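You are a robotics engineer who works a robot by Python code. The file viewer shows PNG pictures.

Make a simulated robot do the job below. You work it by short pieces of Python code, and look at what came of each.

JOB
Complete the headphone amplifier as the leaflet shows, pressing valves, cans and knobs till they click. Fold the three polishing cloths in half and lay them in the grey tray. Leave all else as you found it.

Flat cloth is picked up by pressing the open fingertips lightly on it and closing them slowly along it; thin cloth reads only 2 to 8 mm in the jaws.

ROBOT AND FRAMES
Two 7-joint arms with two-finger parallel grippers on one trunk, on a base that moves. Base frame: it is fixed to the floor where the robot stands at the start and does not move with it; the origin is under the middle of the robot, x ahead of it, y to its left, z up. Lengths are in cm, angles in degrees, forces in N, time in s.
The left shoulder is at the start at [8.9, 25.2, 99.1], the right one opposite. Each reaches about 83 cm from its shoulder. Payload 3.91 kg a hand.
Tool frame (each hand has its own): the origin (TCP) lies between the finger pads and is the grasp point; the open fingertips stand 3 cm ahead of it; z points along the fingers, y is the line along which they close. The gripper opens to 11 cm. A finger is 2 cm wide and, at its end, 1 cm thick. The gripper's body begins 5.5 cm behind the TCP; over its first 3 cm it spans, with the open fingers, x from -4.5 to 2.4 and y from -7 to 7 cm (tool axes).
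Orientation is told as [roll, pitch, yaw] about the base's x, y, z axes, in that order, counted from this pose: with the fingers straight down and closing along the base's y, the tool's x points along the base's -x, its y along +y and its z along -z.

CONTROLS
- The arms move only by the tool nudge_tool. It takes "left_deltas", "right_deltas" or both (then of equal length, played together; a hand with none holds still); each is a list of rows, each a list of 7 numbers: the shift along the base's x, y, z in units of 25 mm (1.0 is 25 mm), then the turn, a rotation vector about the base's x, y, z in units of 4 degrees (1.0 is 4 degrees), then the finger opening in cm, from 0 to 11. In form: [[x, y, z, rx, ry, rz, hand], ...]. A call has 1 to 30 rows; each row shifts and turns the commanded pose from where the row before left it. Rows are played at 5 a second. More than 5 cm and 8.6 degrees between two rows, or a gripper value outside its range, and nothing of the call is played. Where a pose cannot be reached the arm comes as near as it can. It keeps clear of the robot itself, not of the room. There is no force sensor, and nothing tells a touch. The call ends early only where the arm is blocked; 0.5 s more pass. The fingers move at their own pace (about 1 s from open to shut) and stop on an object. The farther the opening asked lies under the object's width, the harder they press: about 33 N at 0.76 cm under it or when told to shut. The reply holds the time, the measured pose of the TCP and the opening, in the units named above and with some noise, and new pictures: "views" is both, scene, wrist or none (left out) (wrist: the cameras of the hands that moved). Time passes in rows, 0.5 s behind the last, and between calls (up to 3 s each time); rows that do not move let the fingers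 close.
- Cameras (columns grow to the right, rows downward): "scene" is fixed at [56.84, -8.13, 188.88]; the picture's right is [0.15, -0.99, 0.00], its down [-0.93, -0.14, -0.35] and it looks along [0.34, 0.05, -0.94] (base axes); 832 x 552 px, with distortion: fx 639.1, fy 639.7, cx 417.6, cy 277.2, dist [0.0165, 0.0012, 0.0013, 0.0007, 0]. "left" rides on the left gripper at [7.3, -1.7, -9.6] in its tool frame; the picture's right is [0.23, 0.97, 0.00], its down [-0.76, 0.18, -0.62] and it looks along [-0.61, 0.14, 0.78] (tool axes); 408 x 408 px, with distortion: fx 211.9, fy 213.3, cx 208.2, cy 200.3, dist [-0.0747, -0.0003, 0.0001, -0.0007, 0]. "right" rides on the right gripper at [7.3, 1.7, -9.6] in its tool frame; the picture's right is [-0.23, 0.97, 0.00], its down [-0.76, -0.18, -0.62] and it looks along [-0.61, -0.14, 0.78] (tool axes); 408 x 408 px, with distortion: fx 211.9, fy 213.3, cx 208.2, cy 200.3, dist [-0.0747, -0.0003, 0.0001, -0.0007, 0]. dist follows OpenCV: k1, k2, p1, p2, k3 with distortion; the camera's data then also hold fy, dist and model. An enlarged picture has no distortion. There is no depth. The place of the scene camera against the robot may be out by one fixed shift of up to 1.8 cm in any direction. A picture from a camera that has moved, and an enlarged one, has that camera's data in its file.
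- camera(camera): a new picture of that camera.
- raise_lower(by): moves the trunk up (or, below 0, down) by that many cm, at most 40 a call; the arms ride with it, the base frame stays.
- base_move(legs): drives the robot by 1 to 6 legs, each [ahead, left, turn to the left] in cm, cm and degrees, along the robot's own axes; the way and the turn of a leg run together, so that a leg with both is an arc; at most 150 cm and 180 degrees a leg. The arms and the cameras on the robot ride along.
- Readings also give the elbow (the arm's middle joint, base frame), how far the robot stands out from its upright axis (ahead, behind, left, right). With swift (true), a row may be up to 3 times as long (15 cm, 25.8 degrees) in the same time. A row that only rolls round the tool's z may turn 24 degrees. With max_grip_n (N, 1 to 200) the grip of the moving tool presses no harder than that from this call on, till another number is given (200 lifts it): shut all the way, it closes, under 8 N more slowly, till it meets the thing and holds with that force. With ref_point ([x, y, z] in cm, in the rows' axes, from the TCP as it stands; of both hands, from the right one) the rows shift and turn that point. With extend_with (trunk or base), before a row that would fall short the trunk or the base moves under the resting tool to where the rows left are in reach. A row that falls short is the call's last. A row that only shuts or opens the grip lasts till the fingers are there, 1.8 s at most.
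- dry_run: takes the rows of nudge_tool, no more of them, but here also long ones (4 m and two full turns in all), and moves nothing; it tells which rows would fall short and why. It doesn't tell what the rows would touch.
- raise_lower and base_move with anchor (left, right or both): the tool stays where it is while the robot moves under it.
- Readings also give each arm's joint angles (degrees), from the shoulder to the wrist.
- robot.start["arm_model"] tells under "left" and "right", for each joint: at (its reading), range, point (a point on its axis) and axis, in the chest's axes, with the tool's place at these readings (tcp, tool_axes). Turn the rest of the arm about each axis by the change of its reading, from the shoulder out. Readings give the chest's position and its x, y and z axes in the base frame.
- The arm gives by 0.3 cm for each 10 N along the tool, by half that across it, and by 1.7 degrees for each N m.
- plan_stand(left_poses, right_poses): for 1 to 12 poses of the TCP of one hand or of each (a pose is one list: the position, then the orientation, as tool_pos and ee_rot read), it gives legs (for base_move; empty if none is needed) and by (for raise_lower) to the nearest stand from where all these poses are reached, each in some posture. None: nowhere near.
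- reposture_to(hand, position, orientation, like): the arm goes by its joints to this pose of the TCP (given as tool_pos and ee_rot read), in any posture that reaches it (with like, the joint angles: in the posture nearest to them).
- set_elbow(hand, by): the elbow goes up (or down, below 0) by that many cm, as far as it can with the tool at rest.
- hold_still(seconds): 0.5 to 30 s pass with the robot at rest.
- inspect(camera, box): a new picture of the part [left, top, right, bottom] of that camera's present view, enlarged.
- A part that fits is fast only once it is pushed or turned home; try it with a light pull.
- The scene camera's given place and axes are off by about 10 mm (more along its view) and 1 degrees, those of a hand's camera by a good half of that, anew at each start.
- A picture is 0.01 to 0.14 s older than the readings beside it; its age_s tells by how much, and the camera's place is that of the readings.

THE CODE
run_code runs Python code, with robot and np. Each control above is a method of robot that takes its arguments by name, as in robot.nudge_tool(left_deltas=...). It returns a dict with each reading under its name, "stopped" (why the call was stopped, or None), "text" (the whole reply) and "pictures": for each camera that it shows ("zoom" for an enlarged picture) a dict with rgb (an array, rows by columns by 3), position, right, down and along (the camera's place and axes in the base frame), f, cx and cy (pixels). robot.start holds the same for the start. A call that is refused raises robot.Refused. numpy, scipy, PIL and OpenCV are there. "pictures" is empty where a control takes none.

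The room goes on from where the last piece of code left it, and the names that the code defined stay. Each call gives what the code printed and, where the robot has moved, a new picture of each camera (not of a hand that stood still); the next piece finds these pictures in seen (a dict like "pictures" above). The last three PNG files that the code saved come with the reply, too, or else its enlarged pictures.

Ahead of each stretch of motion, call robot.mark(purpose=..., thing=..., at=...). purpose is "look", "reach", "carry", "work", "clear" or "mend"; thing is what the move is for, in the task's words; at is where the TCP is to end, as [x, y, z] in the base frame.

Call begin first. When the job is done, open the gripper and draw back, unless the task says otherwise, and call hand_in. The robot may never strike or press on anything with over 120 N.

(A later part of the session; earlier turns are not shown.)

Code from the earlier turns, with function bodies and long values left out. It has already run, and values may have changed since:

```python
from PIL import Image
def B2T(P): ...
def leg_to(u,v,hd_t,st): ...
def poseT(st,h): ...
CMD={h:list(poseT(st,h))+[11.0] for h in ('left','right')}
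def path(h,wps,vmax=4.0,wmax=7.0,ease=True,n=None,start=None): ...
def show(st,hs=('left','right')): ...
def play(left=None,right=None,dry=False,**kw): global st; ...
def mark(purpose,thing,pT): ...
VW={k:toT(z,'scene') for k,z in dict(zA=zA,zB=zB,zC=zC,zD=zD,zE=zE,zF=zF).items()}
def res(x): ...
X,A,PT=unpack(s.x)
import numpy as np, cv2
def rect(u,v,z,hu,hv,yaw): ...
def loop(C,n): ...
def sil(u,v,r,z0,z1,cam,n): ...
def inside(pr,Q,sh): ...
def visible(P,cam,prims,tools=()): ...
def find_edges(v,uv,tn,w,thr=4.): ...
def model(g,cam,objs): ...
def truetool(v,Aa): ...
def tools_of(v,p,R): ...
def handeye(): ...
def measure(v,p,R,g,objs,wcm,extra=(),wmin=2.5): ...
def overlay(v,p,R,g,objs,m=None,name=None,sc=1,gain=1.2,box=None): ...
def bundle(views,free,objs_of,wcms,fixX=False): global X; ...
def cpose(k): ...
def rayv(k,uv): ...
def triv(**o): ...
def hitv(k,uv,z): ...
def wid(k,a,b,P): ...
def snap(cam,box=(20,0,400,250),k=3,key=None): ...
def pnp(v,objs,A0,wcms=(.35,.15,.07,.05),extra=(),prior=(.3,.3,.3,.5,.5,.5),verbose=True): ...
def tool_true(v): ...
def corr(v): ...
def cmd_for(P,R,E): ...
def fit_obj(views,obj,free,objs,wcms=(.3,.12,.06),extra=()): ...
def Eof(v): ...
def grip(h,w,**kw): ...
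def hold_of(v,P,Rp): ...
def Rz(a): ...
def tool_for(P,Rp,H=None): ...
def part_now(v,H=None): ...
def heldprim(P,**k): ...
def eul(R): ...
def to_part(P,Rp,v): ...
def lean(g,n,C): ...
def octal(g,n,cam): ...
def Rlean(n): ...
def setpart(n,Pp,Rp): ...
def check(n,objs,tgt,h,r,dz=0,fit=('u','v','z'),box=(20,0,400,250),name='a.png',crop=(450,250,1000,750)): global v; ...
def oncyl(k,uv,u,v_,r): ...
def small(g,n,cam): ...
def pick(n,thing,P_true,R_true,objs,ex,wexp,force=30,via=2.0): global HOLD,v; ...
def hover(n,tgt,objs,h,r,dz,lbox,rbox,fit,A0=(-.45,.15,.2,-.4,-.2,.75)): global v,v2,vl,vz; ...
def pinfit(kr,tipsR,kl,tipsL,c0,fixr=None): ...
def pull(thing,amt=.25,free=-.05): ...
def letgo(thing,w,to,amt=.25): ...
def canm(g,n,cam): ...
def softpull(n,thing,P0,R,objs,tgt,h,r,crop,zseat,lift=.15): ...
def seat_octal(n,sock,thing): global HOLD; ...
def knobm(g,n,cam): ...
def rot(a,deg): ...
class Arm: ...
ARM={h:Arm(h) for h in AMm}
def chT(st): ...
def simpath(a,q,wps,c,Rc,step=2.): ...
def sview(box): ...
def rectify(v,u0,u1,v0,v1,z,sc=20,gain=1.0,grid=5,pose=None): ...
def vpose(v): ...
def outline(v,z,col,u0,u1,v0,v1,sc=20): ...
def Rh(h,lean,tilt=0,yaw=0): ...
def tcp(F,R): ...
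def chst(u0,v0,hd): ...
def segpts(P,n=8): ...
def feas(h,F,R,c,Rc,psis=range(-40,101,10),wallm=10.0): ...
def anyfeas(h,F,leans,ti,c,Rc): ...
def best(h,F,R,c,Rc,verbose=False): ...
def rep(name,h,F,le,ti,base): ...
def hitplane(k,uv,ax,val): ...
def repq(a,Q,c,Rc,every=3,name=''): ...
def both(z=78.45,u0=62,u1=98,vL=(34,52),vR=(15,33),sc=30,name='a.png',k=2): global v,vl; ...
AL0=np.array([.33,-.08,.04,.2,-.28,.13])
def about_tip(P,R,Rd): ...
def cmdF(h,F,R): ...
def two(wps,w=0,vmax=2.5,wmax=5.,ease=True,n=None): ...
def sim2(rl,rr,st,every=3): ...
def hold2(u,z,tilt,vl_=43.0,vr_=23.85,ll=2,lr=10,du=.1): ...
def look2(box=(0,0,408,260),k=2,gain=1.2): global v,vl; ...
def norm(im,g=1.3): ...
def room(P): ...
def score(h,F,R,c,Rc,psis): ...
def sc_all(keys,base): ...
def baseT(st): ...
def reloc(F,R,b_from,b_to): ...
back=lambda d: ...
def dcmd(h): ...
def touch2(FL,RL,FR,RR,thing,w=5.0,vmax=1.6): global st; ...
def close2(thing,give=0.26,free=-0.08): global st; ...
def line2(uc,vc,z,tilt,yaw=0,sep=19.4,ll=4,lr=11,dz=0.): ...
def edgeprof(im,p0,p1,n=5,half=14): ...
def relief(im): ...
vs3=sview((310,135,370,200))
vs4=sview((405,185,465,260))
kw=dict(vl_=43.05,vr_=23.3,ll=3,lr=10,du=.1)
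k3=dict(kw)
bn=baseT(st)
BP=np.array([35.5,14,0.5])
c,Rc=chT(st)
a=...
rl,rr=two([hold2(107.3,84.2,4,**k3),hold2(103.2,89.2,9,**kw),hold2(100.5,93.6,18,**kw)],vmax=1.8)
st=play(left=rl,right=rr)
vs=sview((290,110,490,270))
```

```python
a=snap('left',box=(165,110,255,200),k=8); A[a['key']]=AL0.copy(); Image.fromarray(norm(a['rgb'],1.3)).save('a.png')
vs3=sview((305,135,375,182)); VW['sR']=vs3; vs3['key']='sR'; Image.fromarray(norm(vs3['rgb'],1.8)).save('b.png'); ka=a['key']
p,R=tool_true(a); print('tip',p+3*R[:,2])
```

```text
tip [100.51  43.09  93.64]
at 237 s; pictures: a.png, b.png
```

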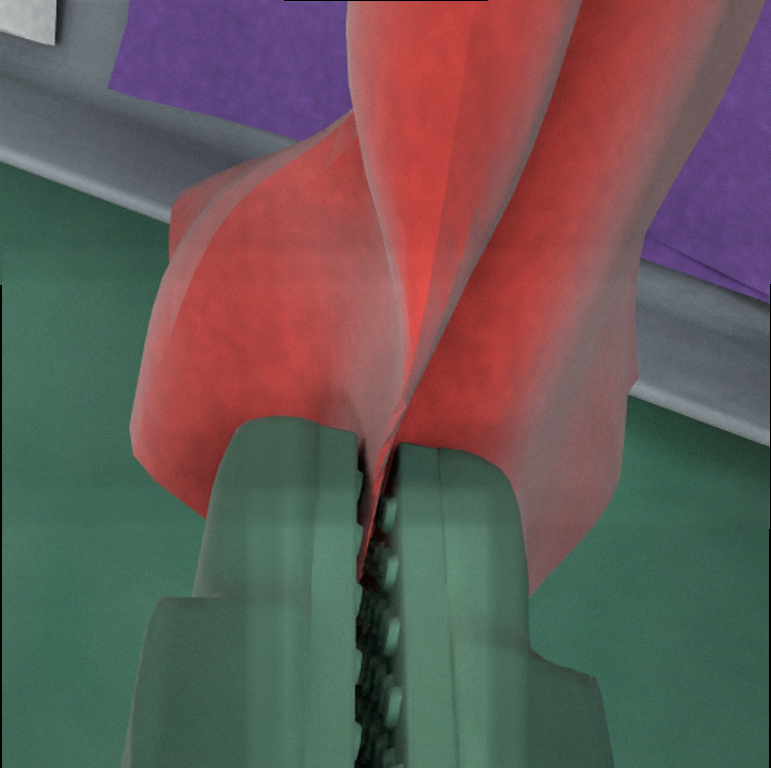

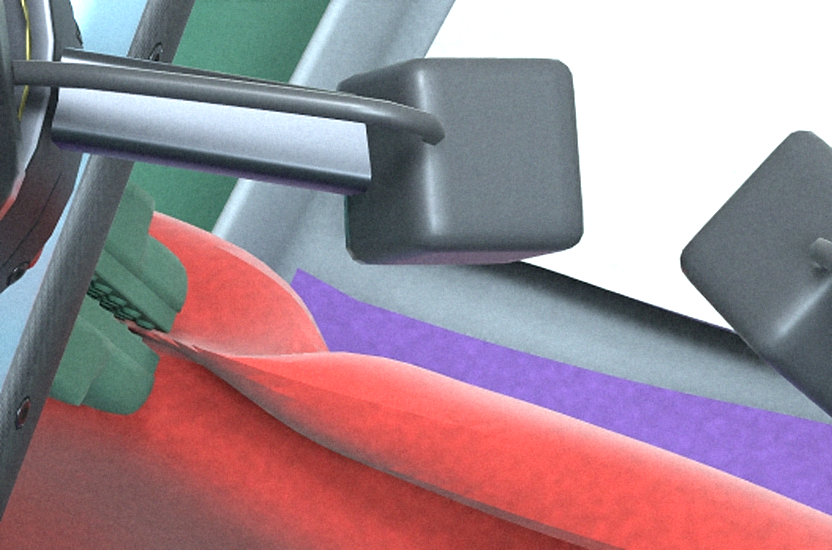

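```python
BP=np.array([35,12,6.]); leg=leg_to(*BP,st); print(leg)
sv={h:list(CMD[h]) for h in CMD}
mark('mend','red cloth',CMD['right'][0])
st=robot.base_move(legs=[leg],anchor='both'); print(st['text'])
show(st)
for h in CMD:
    p,R=poseT(st,h); CMD[h]=[p,R,0]
print(baseT(st))
c,Rc=chT(st)
for h in ARM: print(h,ARM[h].psi(np.array(st[h+'_joint angles']),c,Rc),B2T(np.array(st[h+'_elbow'])))
kw=dict(vl_=42.3,vr_=22.6,ll=3,lr=10,du=0)
wps=[hold2(96,94,22,**kw),hold2(91.8,92.6,28,**kw),hold2(91.6,89.9,32,**kw),hold2(90.3,88.6,32,**kw),hold2(88.7,87.6,32,**kw),hold2(86.1,85.1,32,**kw),hold2(83.3,82.2,32,**kw),hold2(81.4,80.0,32,**kw)]
rl,rr=two(wps,vmax=1.2); print(len(rl)); sim2(rl,rr,st); d=play(left=rl,right=rr,dry=True)
```

```text
[-12.62, -13.34, -9.4]
clock: 241.6
left_tool_pos: [106.59, 18.95, 96.44]
left_ee_rot: [-18.1, -2.8, 77.8]
left_gripper_width: 0.2
left_joint angles: [152.2, 33.1, -106.7, 74.9, -81.2, 80.5, -55.4]
left_elbow: [77.62, 39.6, 111.29]
right_tool_pos: [102.72, -0.45, 96.35]
right_ee_rot: [18.3, 9.9, -101.0]
right_gripper_width: 0.2
right_joint angles: [143.7, 0.1, -92.1, 56.5, -85.6, 80.5, -27.3]
right_elbow: [74.51, -23.68, 109.08]
trunk travel left (down, up): [-25.0, 26.4]
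robot x, y, heading: [37.3, 3.56, -7.3]
stands out: [71.0, 32.0, 49.0, 31.0]
chest position: [44.22, 2.56, 100.33]
chest axes: [[0.8007, -0.1013, -0.5905], [0.1256, 0.9921, 0.0001], [0.5858, -0.0743, 0.8071]]
left T [99.45 42.79 96.44] [-18.1  -2.8  91. ] w 0.2 dcmd [ 0.07 -0.13  0.06] [ 0.15 -0.03  0.2 ] q [ 152.   33. -107.   75.  -81.   80.  -55.]
right T [100.11  23.02  96.35] [ 18.3   9.9 -87.8] w 0.2 dcmd [ 0.17 -0.11 -0.01] [ 0.1   0.23 -0.12] q [144.   0. -92.  56. -86.  80. -27.]
t 241.6 stopped None chest [ 42.47  12.59 100.33]
[35.5  11.98  5.9 ]
left 14.392386302106878 [ 66.53  56.28 111.29]
right 9.995874381232477 [ 77.95  -6.04 109.08]
24
left min margin 5 J4 min 77 room [10.7 20.3 33.8] elbow v max 67.8 end q [ 150   63 -118  139 -120   70  -13] psi 12
right min margin 21 J4 min 59 room [58.9 20.  10.2] elbow v max -6.6 end q [ 143    5 -105  115 -115   77   31] psi 21
every row is in reach
at 242 s; pictures: scene
```

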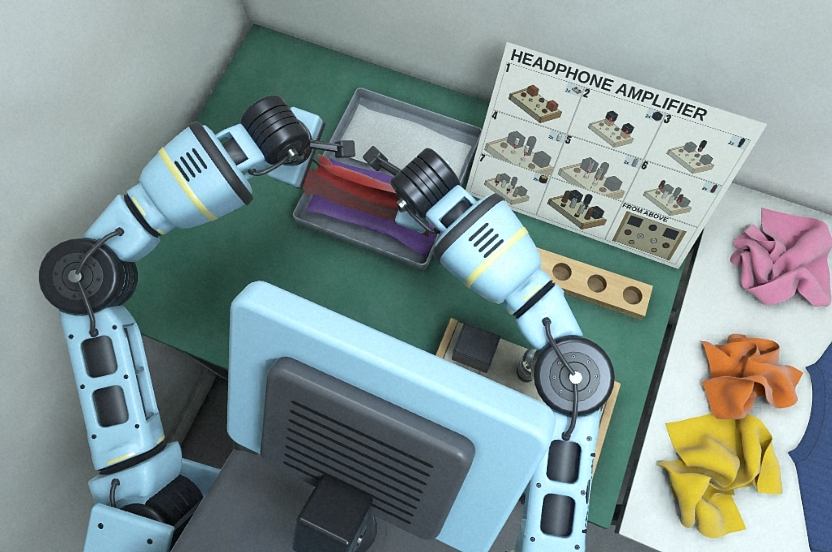

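```python
kw=dict(vl_=42.3,vr_=22.85,ll=3,lr=10,du=0)
ra=two([hold2(96,94,22,**kw),hold2(91.9,92.4,28,**kw),hold2(91.6,89.9,32,**kw)],vmax=1.9)
sv={h:list(CMD[h]) for h in CMD}; CMD['left']=list(ra[0][-1]); CMD['right']=list(ra[1][-1])
rb=two([hold2(90.3,88.6,32,**kw),hold2(88.7,87.6,32,**kw),hold2(86.1,85.1,32,**kw),hold2(83.3,82.1,32,**kw),hold2(81.4,79.75,32,**kw)],vmax=1.2); CMD.update(sv)
rl,rr=ra[0]+rb[0],ra[1]+rb[1]
mark('mend','red cloth',rr[-1][0])
st=play(left=rl,right=rr); print(B2T(np.array(st['left_elbow'])))
look2()
vs=sview((230,190,440,330)); Image.fromarray(norm(vs['rgb'],1.4)).save('a.png')
```

```text
left T [79.48 42.17 82.25] [-32.   -2.2  91.6] w 0.2 dcmd [-0.03  0.    0.03] [-0.14  0.08  0.14] q [ 141.   64. -109.  139. -121.   74.  -15.]
right T [80.28 22.72 82.17] [ 32.7   8.9 -85.2] w 0.2 dcmd [-0.    0.04 -0.04] [ 0.16 -0.01  0.22] q [ 142.    5. -105.  115. -116.   77.   30.]
t 247.3 stopped None chest [ 42.44  12.6  100.41]
[ 54.97  68.16 102.7 ]
at 247 s; pictures: scene, right, left, b.png, c.png, a.png
```

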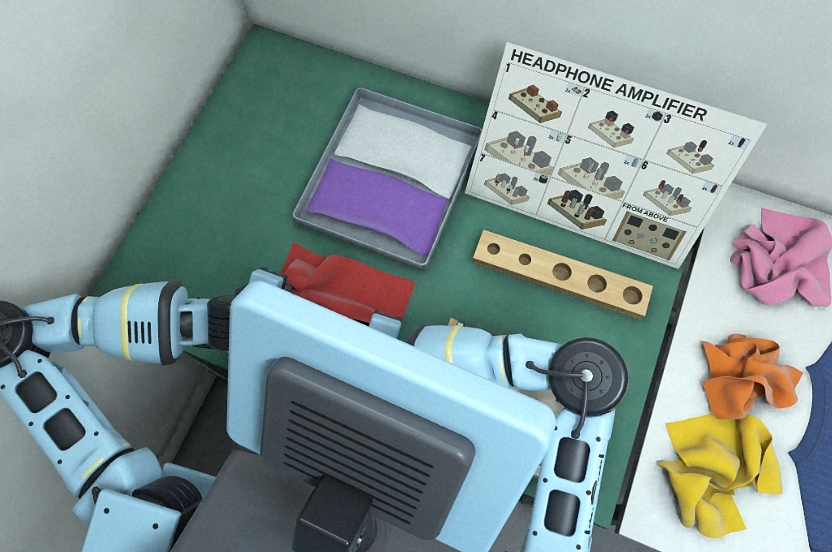

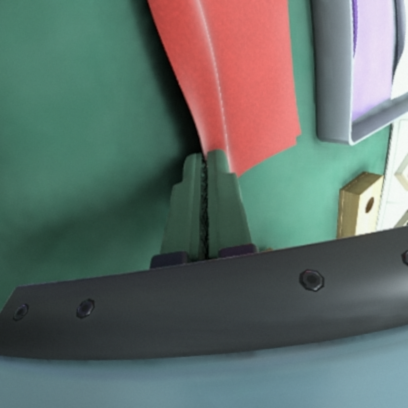

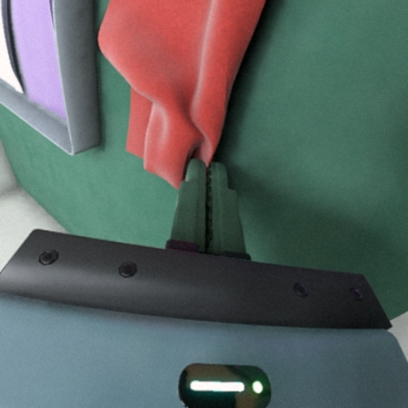

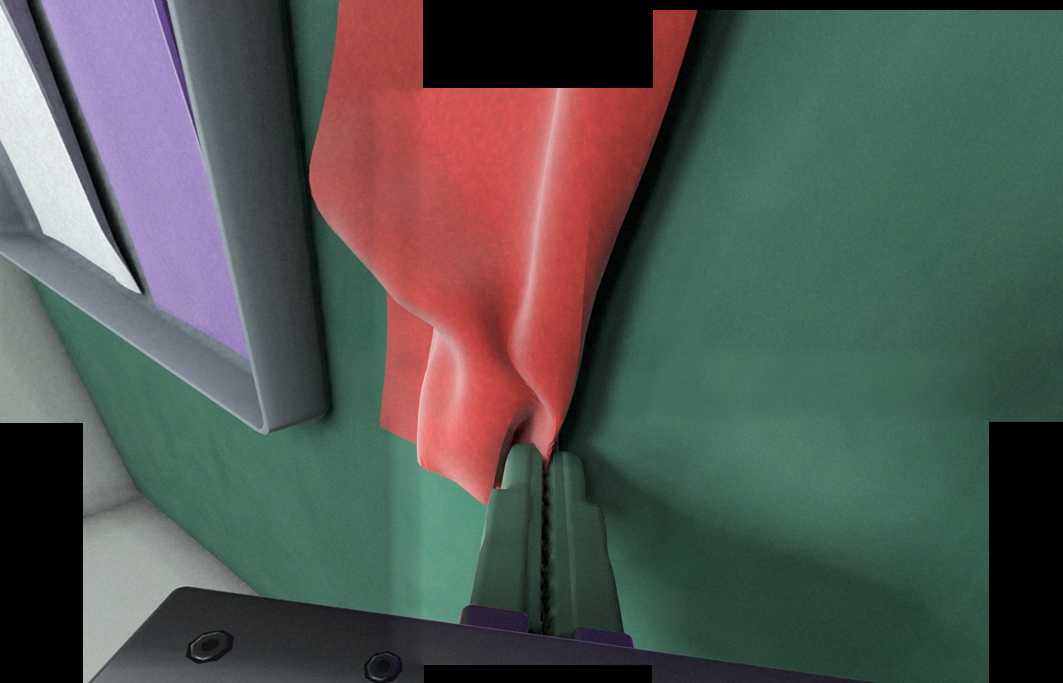

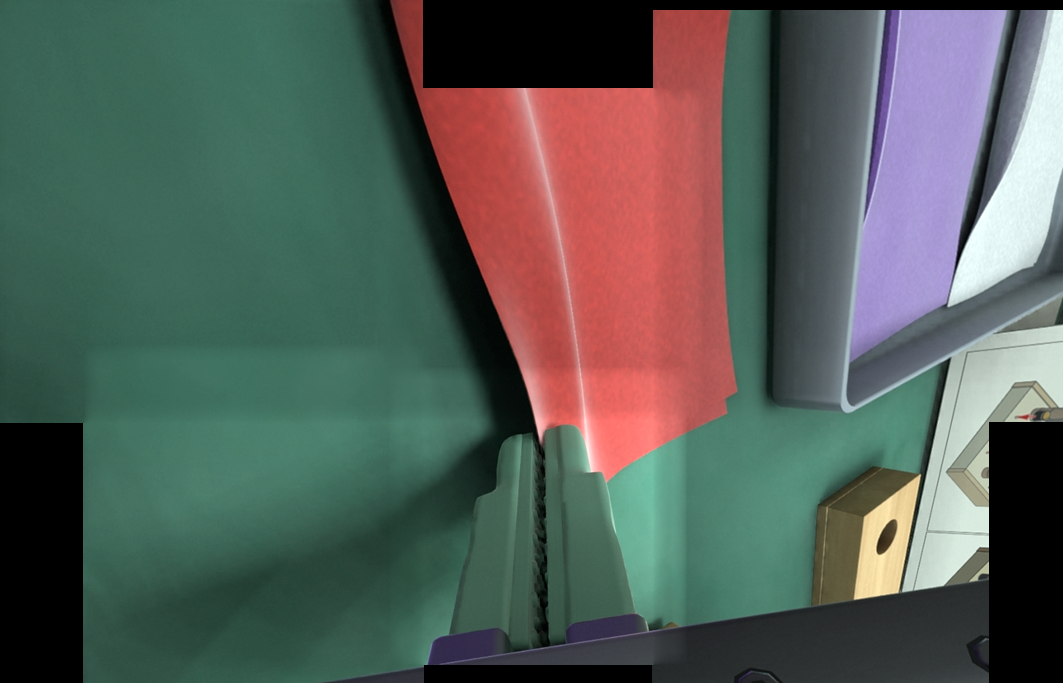

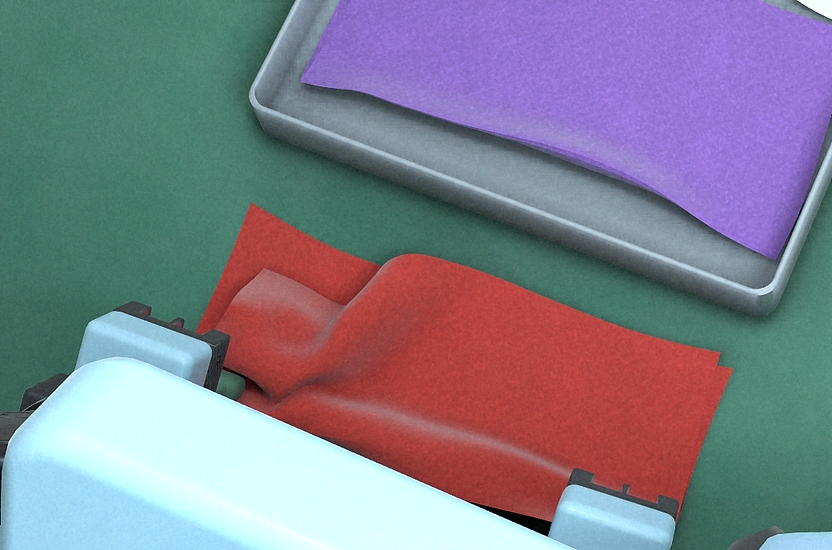

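```python
mark('mend','red cloth',CMD['left'][0])
st=play(left=[(CMD['left'][0],CMD['left'][1],1.4)]*3)
vl=snap('left',box=(90,40,300,230),k=4); A[vl['key']]=AL0.copy(); Image.fromarray(norm(vl['rgb'],1.2)).save('b.png')
vs=sview((250,225,380,311)); Image.fromarray(norm(vs['rgb'],1.5)).save('a.png')
```

```text
left T [79.51 42.2  82.23] [-32.   -2.2  91.6] w 1.39 dcmd [0.   0.03 0.01] [-0.14  0.08  0.14] q [ 141.   64. -109.  139. -121.   74.  -15.]
t 248.2 stopped None chest [ 42.44  12.61 100.41]
at 248 s; pictures: scene, left, b.png, a.png
```

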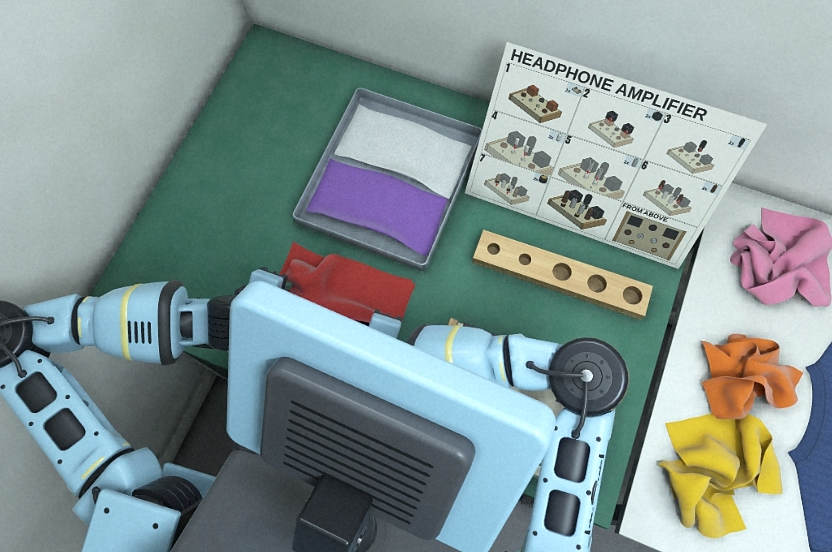

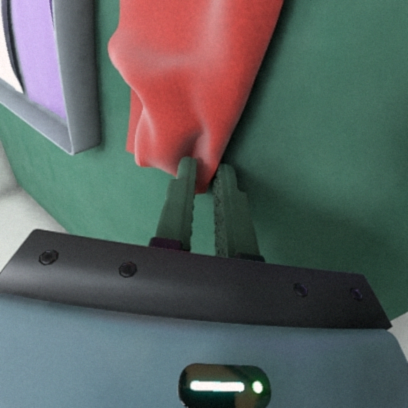

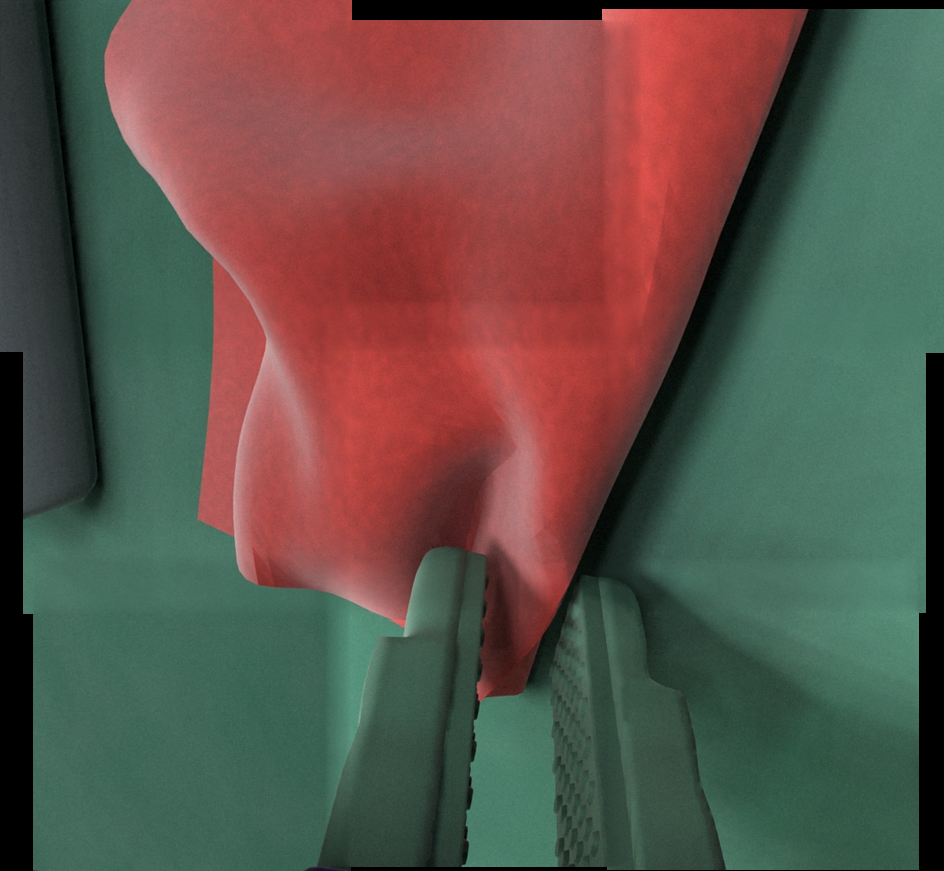

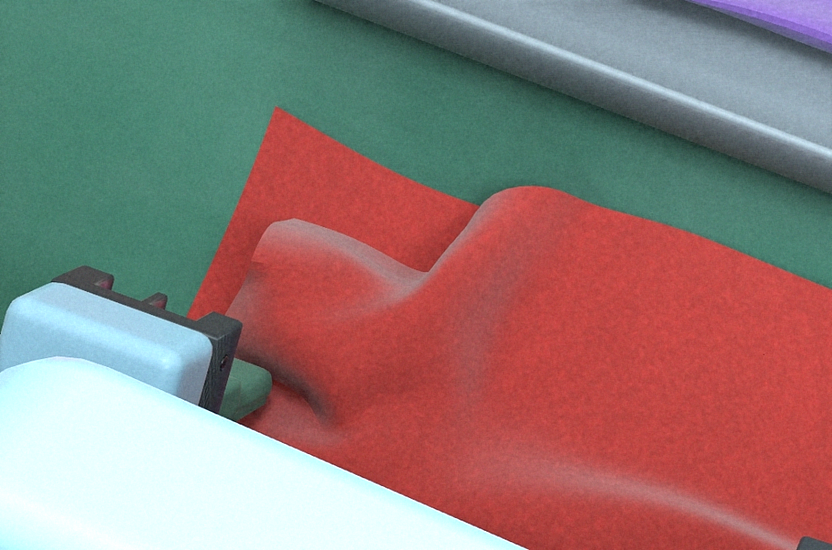

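```python
P,R,_=CMD['left']
rows=path('left',[(P-3.0*R[:,2],R,1.4)],vmax=0.9)
mark('mend','red cloth',rows[-1][0])
st=play(left=rows)
vl=snap('left',box=(90,20,300,230),k=4); A[vl['key']]=AL0.copy(); Image.fromarray(norm(vl['rgb'],1.2)).save('b.png')
vs=sview((250,225,380,311)); Image.fromarray(norm(vs['rgb'],1.5)).save('a.png'); print(B2T(np.array(st['left_elbow'])))
```

```text
left T [77.92 42.01 84.81] [-32.   -2.2  91.6] w 1.39 dcmd [ 0.   -0.01  0.05] [-0.14  0.08  0.14] q [ 144.   66. -106.  142. -116.   77.  -15.]
t 249.6 stopped None chest [ 42.44  12.61 100.41]
[ 53.97  68.55 103.4 ]
at 250 s; pictures: scene, left, b.png, a.png
```

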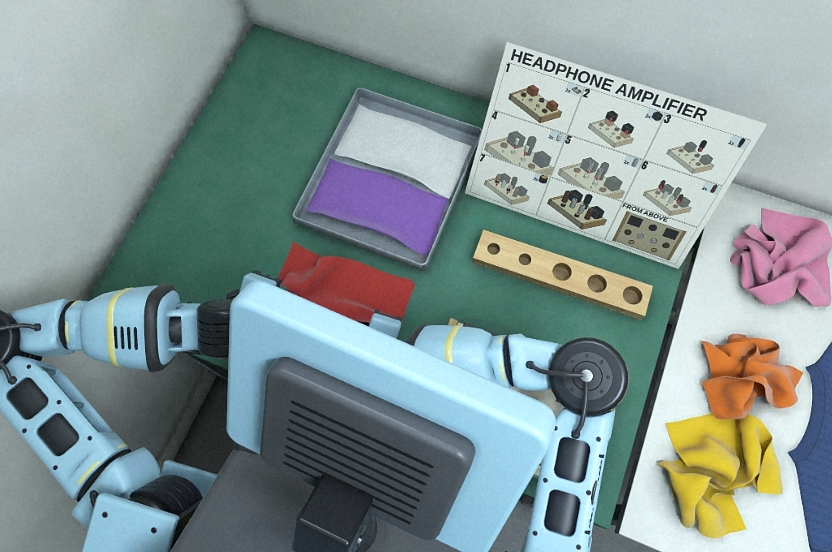

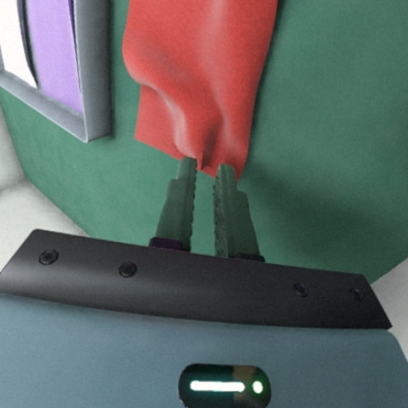

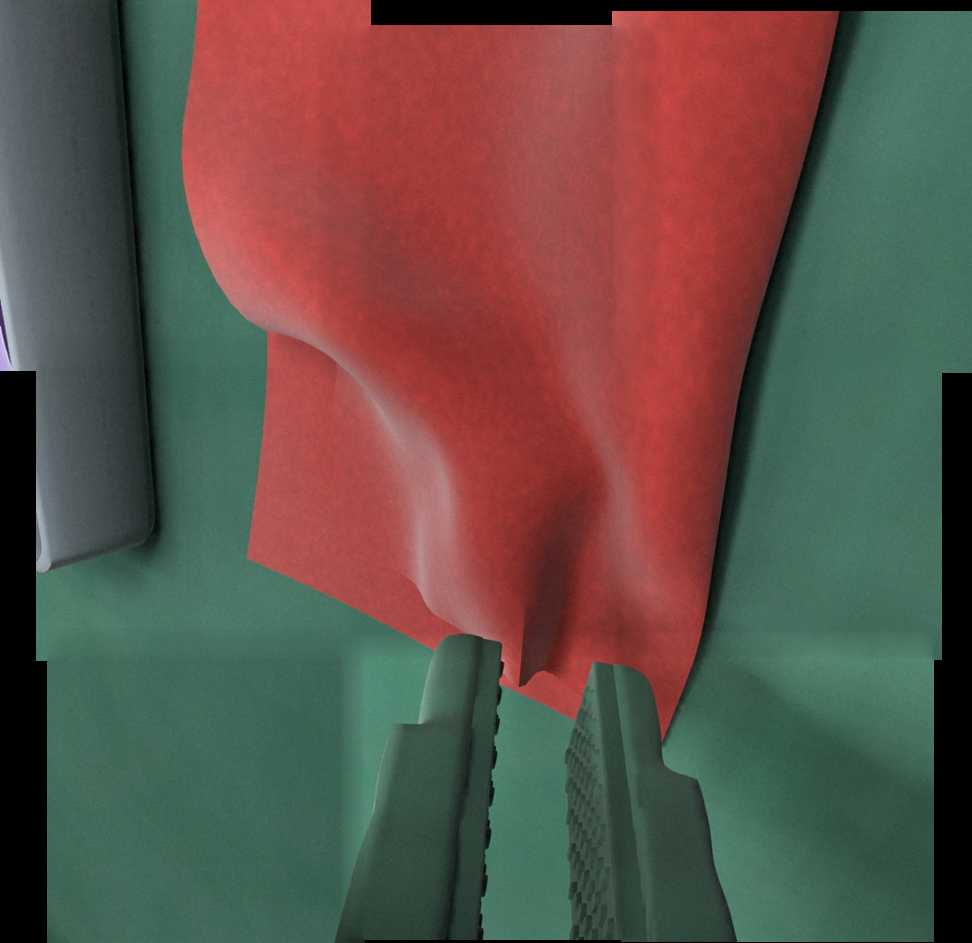

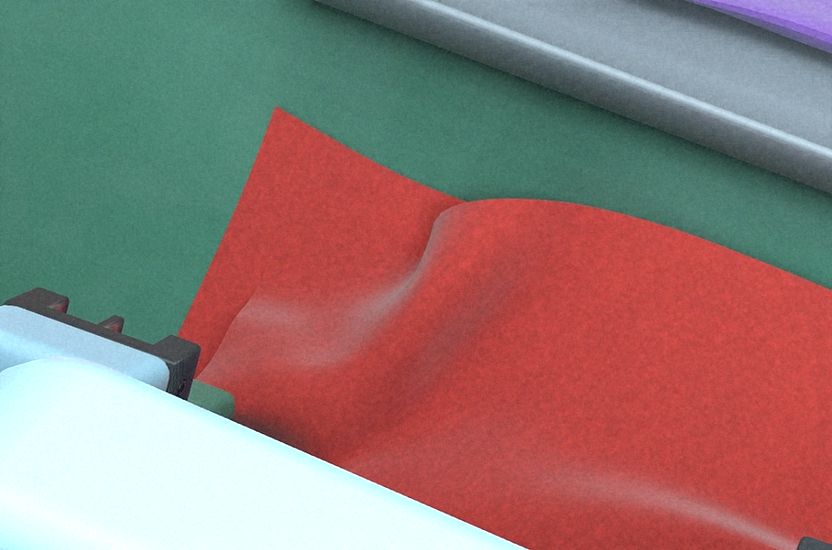

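```python
a=snap('left',box=(160,110,250,190),k=9); A[a['key']]=AL0.copy(); ka=a['key']
im=a['rgb'][...,0].astype(np.float32); im=cv2.GaussianBlur(im,(0,0),1.2); lo,hi=np.percentile(im,[25,99.5]); Image.fromarray(np.clip((im-lo)/(hi-lo)*255,0,255).astype(np.uint8)).save('a.png')
Image.fromarray(norm(a['rgb'],1.4)).save('b.png')
VW['sR']=vs; vs['key']='sR'
print('top corner',triv(**{'sR':(262,283),vl['key']:(388,568)}))
print('bottom corner',triv(**{'sR':(276,107),vl['key']:(248,558)}))
print('apex end',hitv(vl['key'],(665,742),78.7))
for z in (79.5,80.5,81.5): print(z,hitv(vl['key'],(520,686),z),hitv(vl['key'],(523,610),z))
Image.fromarray(rectify(vl,76,96,33,50,78.6,sc=45,gain=1.3,grid=1)).save('c.png')
```

```text
top corner (array([85.41, 43.1 , 79.3 ]), array([0.01, 0.01]))
bottom corner (array([90.77, 45.48, 78.33]), array([0.06, 0.06]))
apex end [78.28 43.98 78.7 ]
79.5 [81.48 43.97 79.5 ] [81.82 42.3  79.5 ]
80.5 [80.99 43.25 80.5 ] [81.31 41.69 80.5 ]
81.5 [80.5  42.52 81.5 ] [80.79 41.09 81.5 ]
at 250 s; pictures: a.png, b.png, c.png
```

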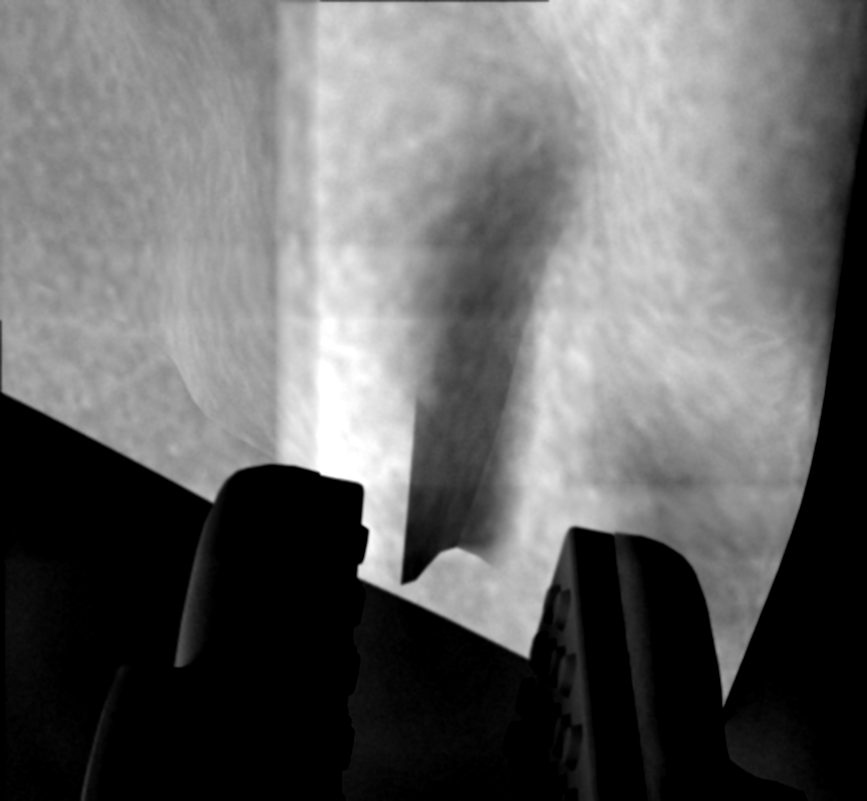

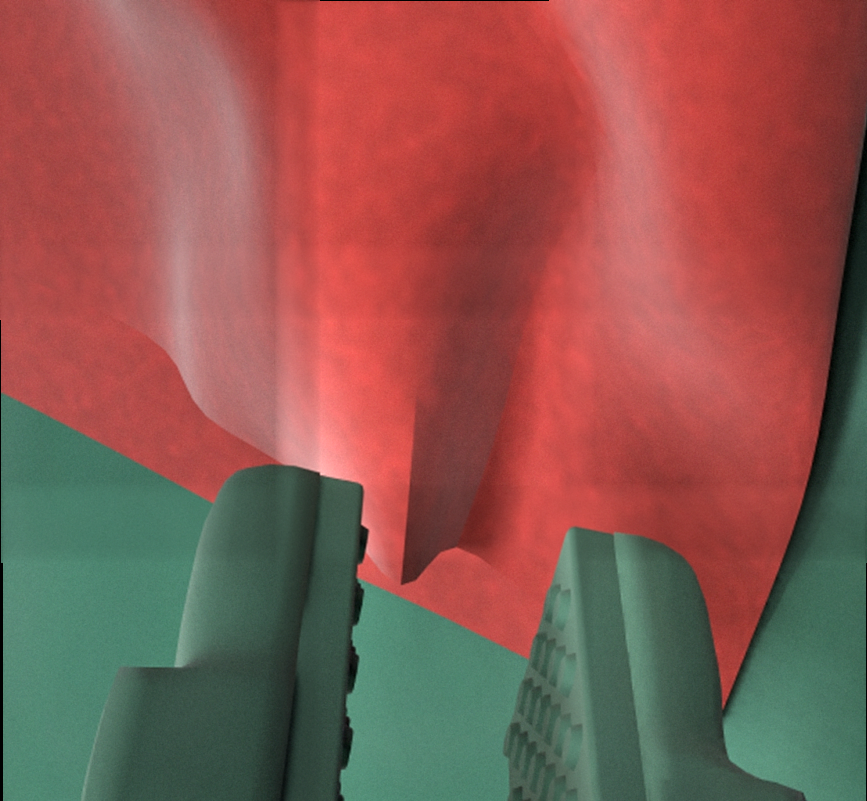

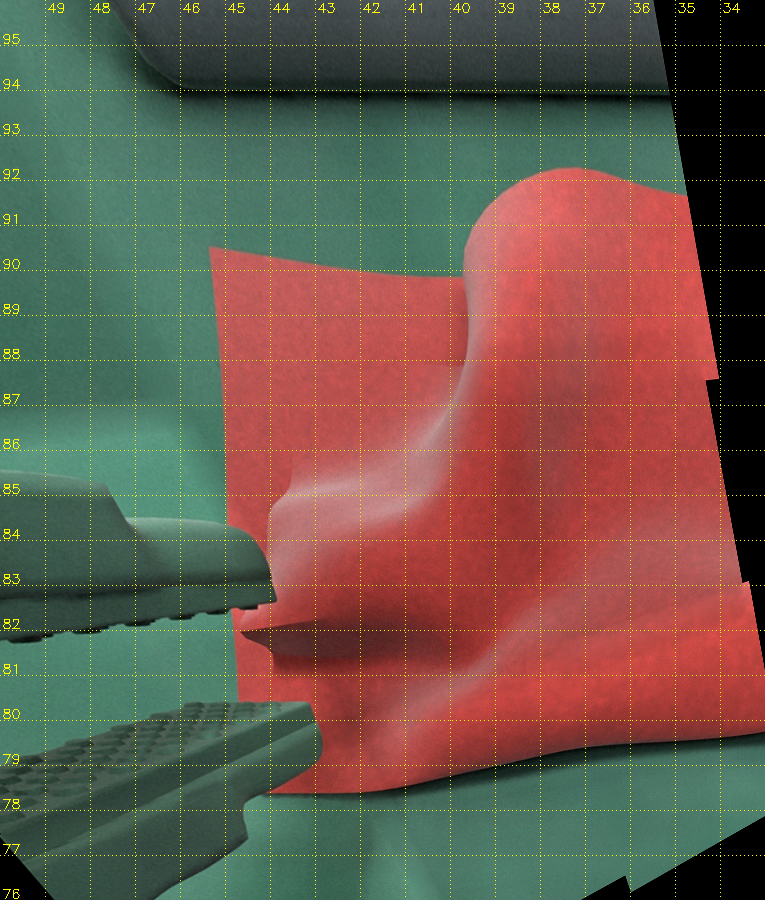

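```python
RLn=Rh('left',1,1); Fn=np.array([78.4,41.6,78.45])
a1=cmdF('left',np.array([78.9,41.9,82.4]),Rh('left',2,16)); a2=cmdF('left',Fn+[0,0,2.8],RLn)
rows=path('left',[(a1[0],a1[1],4.4),(a2[0],a2[1],4.4)],vmax=1.5,wmax=6)
d=play(left=rows,dry=True)
if d['text'].startswith('every'):
    mark('mend','red cloth',rows[-1][0])
    st=play(left=rows)
    vl=snap('left',box=(20,20,330,230),k=3); A[vl['key']]=AL0.copy(); Image.fromarray(norm(vl['rgb'],1.3)).save('b.png')
    Image.fromarray(rectify(vl,73,94,33,50,78.7,sc=45,gain=1.3,grid=1)).save('c.png')
```

```text
every row is in reach
left T [78.02 41.56 84.15] [-1.  -0.7 89.9] w 4.39 dcmd [-0.03 -0.01 -0.03] [-0.1   0.05  0.01] q [ 145.   56. -105.  121.  -82.   85.  -32.]
t 251.5 stopped None chest [ 42.46  12.59 100.28]
at 251 s; pictures: scene, left, b.png, c.png
```

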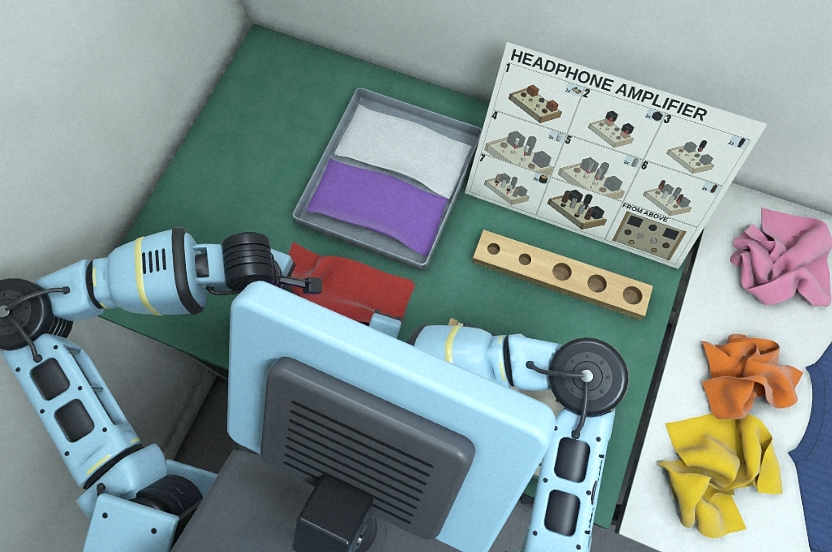

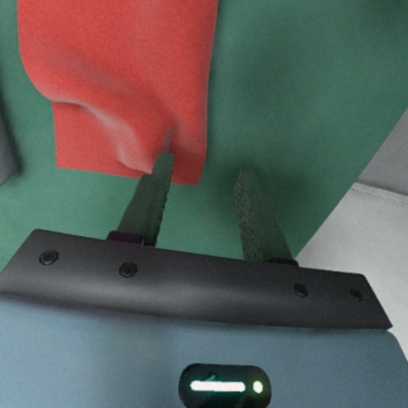

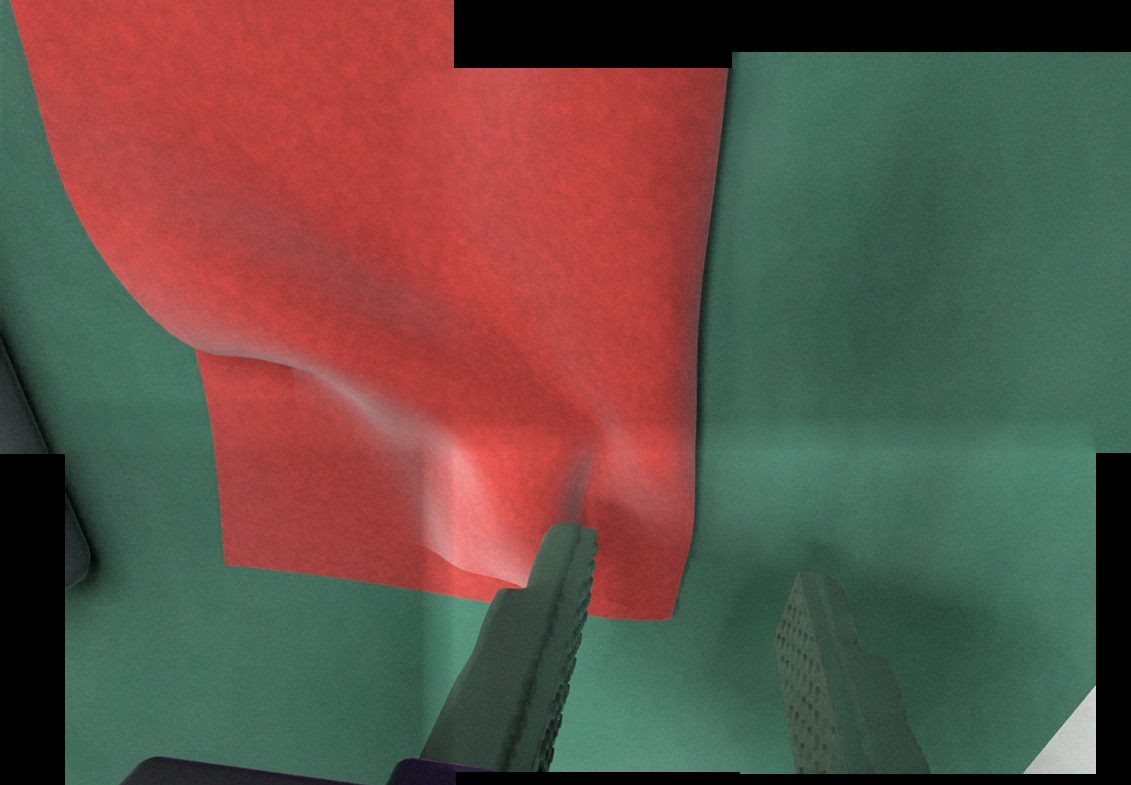

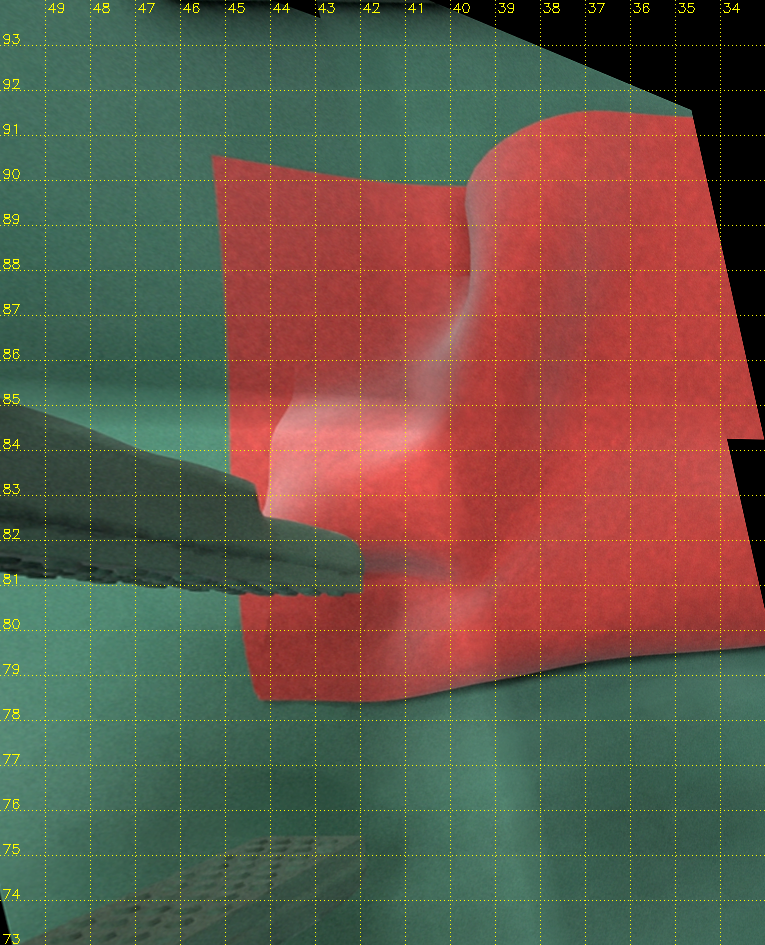

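```python
import inspect as _i
print(CMD['left'][0],CMD['left'][2],CMD['right'][0],CMD['right'][2])
look2()
```

```text
[78.05 41.58 84.18] 4.4 [80.28 22.68 82.21] 0
at 251 s; pictures: b.png, c.png
```

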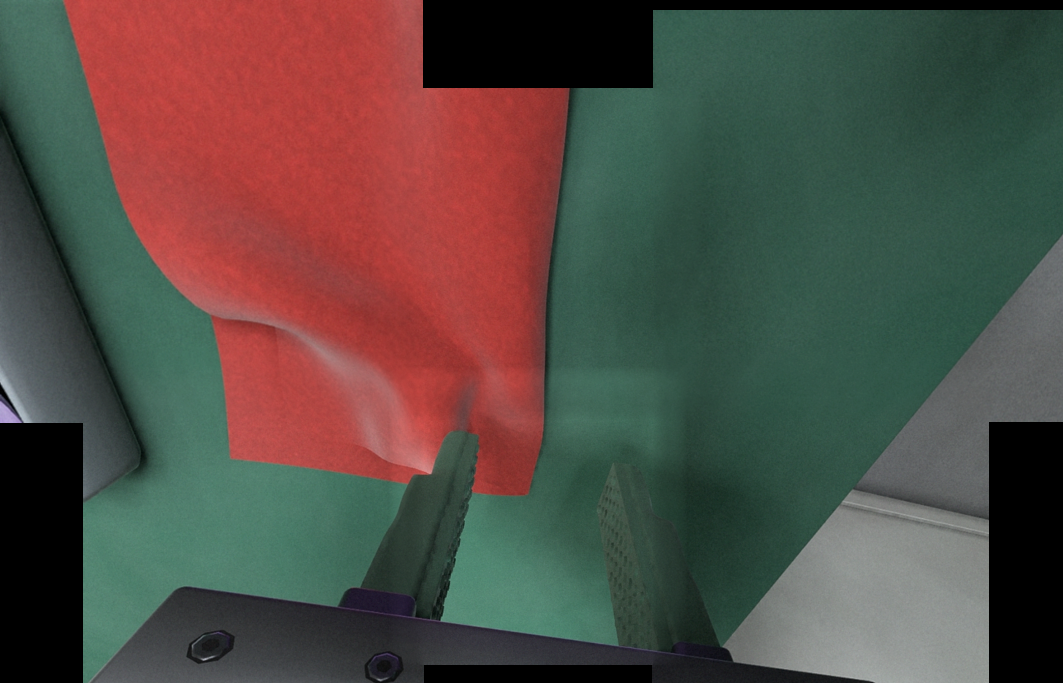

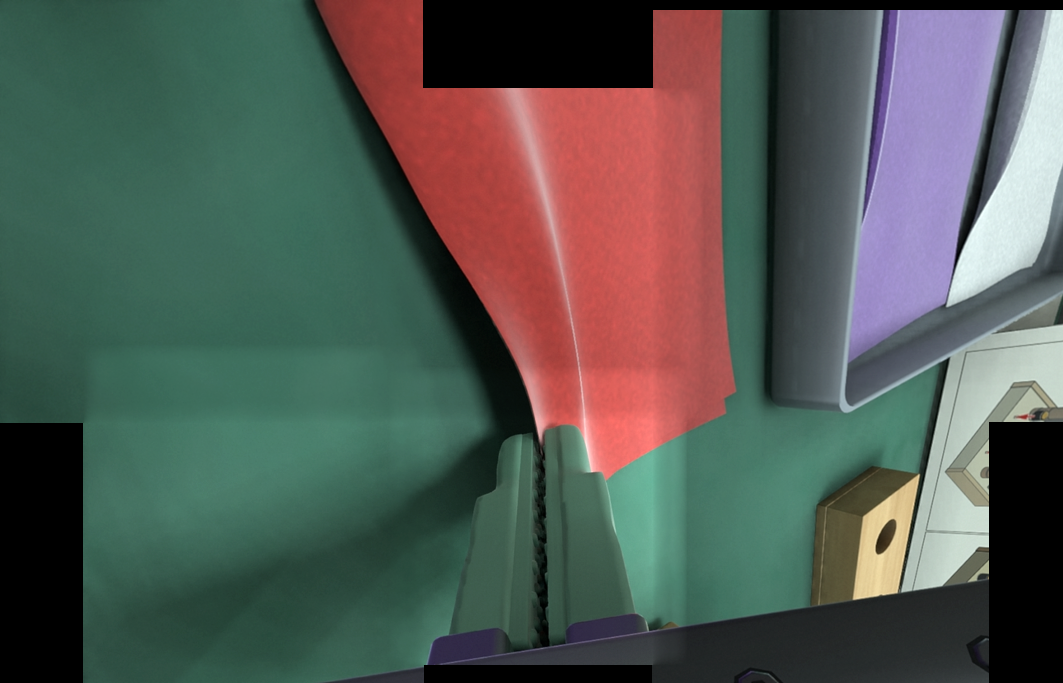

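```python
s=sview((140,130,400,330))
Image.fromarray(s['rgb']).save('a.png')
z=snap('left',box=(60,80,230,210),k=4); A[z['key']]=AL0.copy()
Image.fromarray(norm(z['rgb'],1.0) if False else np.clip(z['rgb']*1.2,0,255).astype(np.uint8)).save('b.png')
Image.fromarray(rectify(vl,74,96,30,48,78.7,sc=45,grid=2,gain=1.2)).save('c.png')
```

```text
at 251 s; pictures: a.png, b.png, c.png
```

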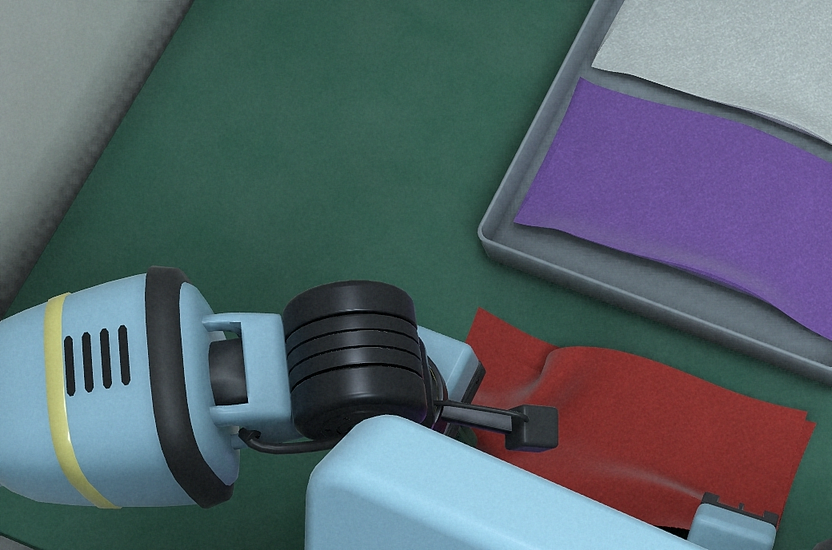

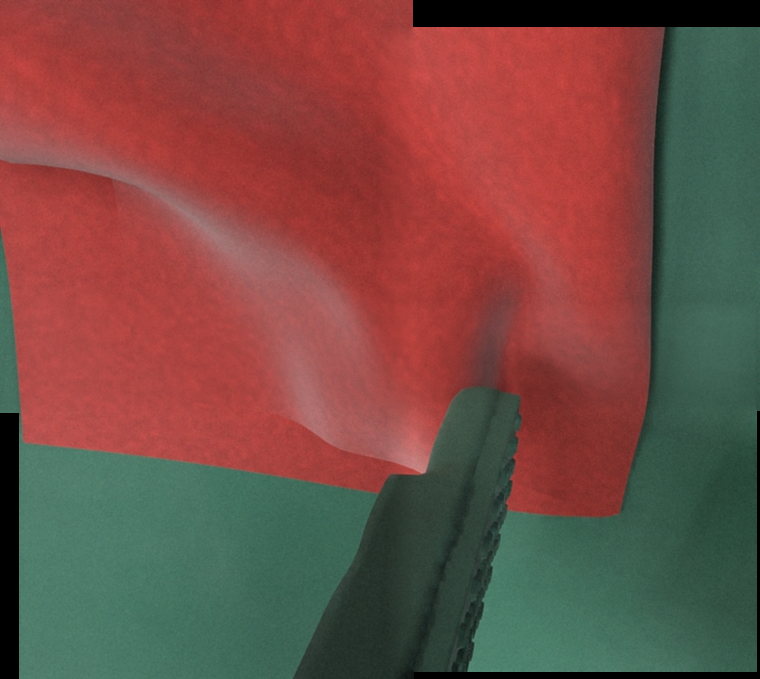

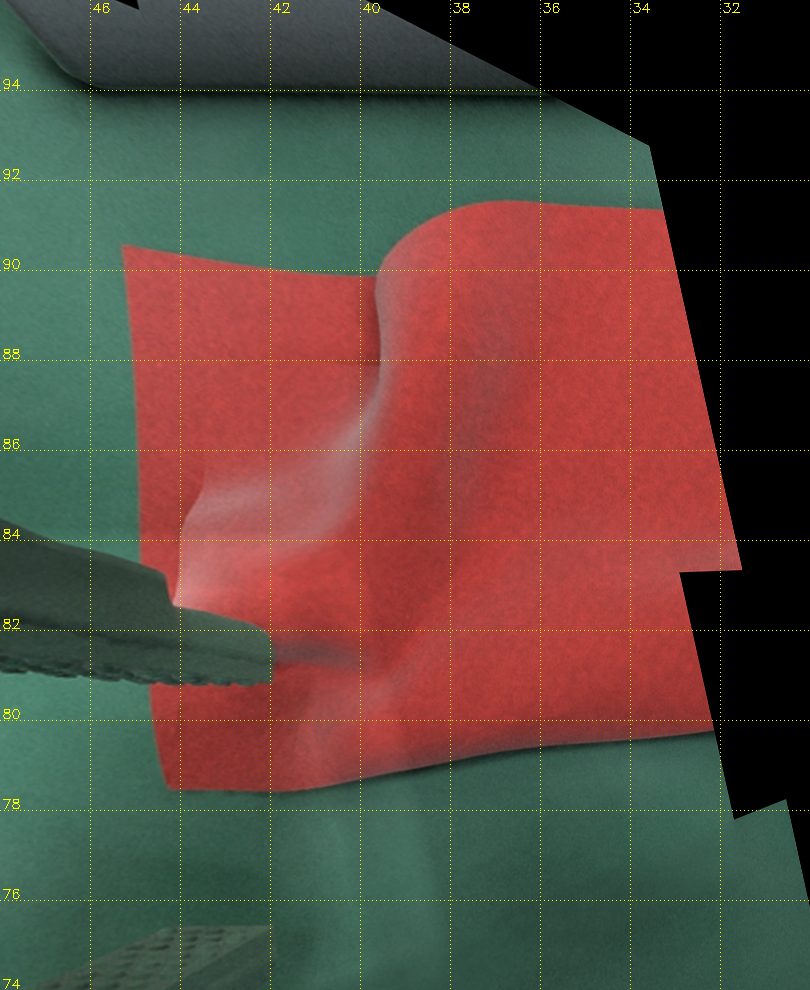

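```python
Fn=np.array([78.4,41.6,78.45])
rows=[]
for dz in (2.2,1.2,.55,.22,0):
    a=cmdF('left',Fn+[0,0,dz],RLn); rows.append((a[0],a[1],4.4))
mark('mend','red cloth, pinch the fold anew',rows[-1][0])
st=play(left=rows)
print(dcmd('left'))
look2()
```

```text
left T [77.99 41.62 81.35] [-1.1 -0.7 89.9] w 4.39 dcmd [-0.06  0.04 -0.03] [-0.1  -0.05  0.01] q [ 142.   56. -106.  122.  -86.   83.  -32.]
t 252.8 stopped None chest [ 42.46  12.59 100.28]
(array([-0.06,  0.04, -0.03]), array([-0.1 , -0.05,  0.01]))
at 253 s; pictures: scene, left, b.png, c.png
```

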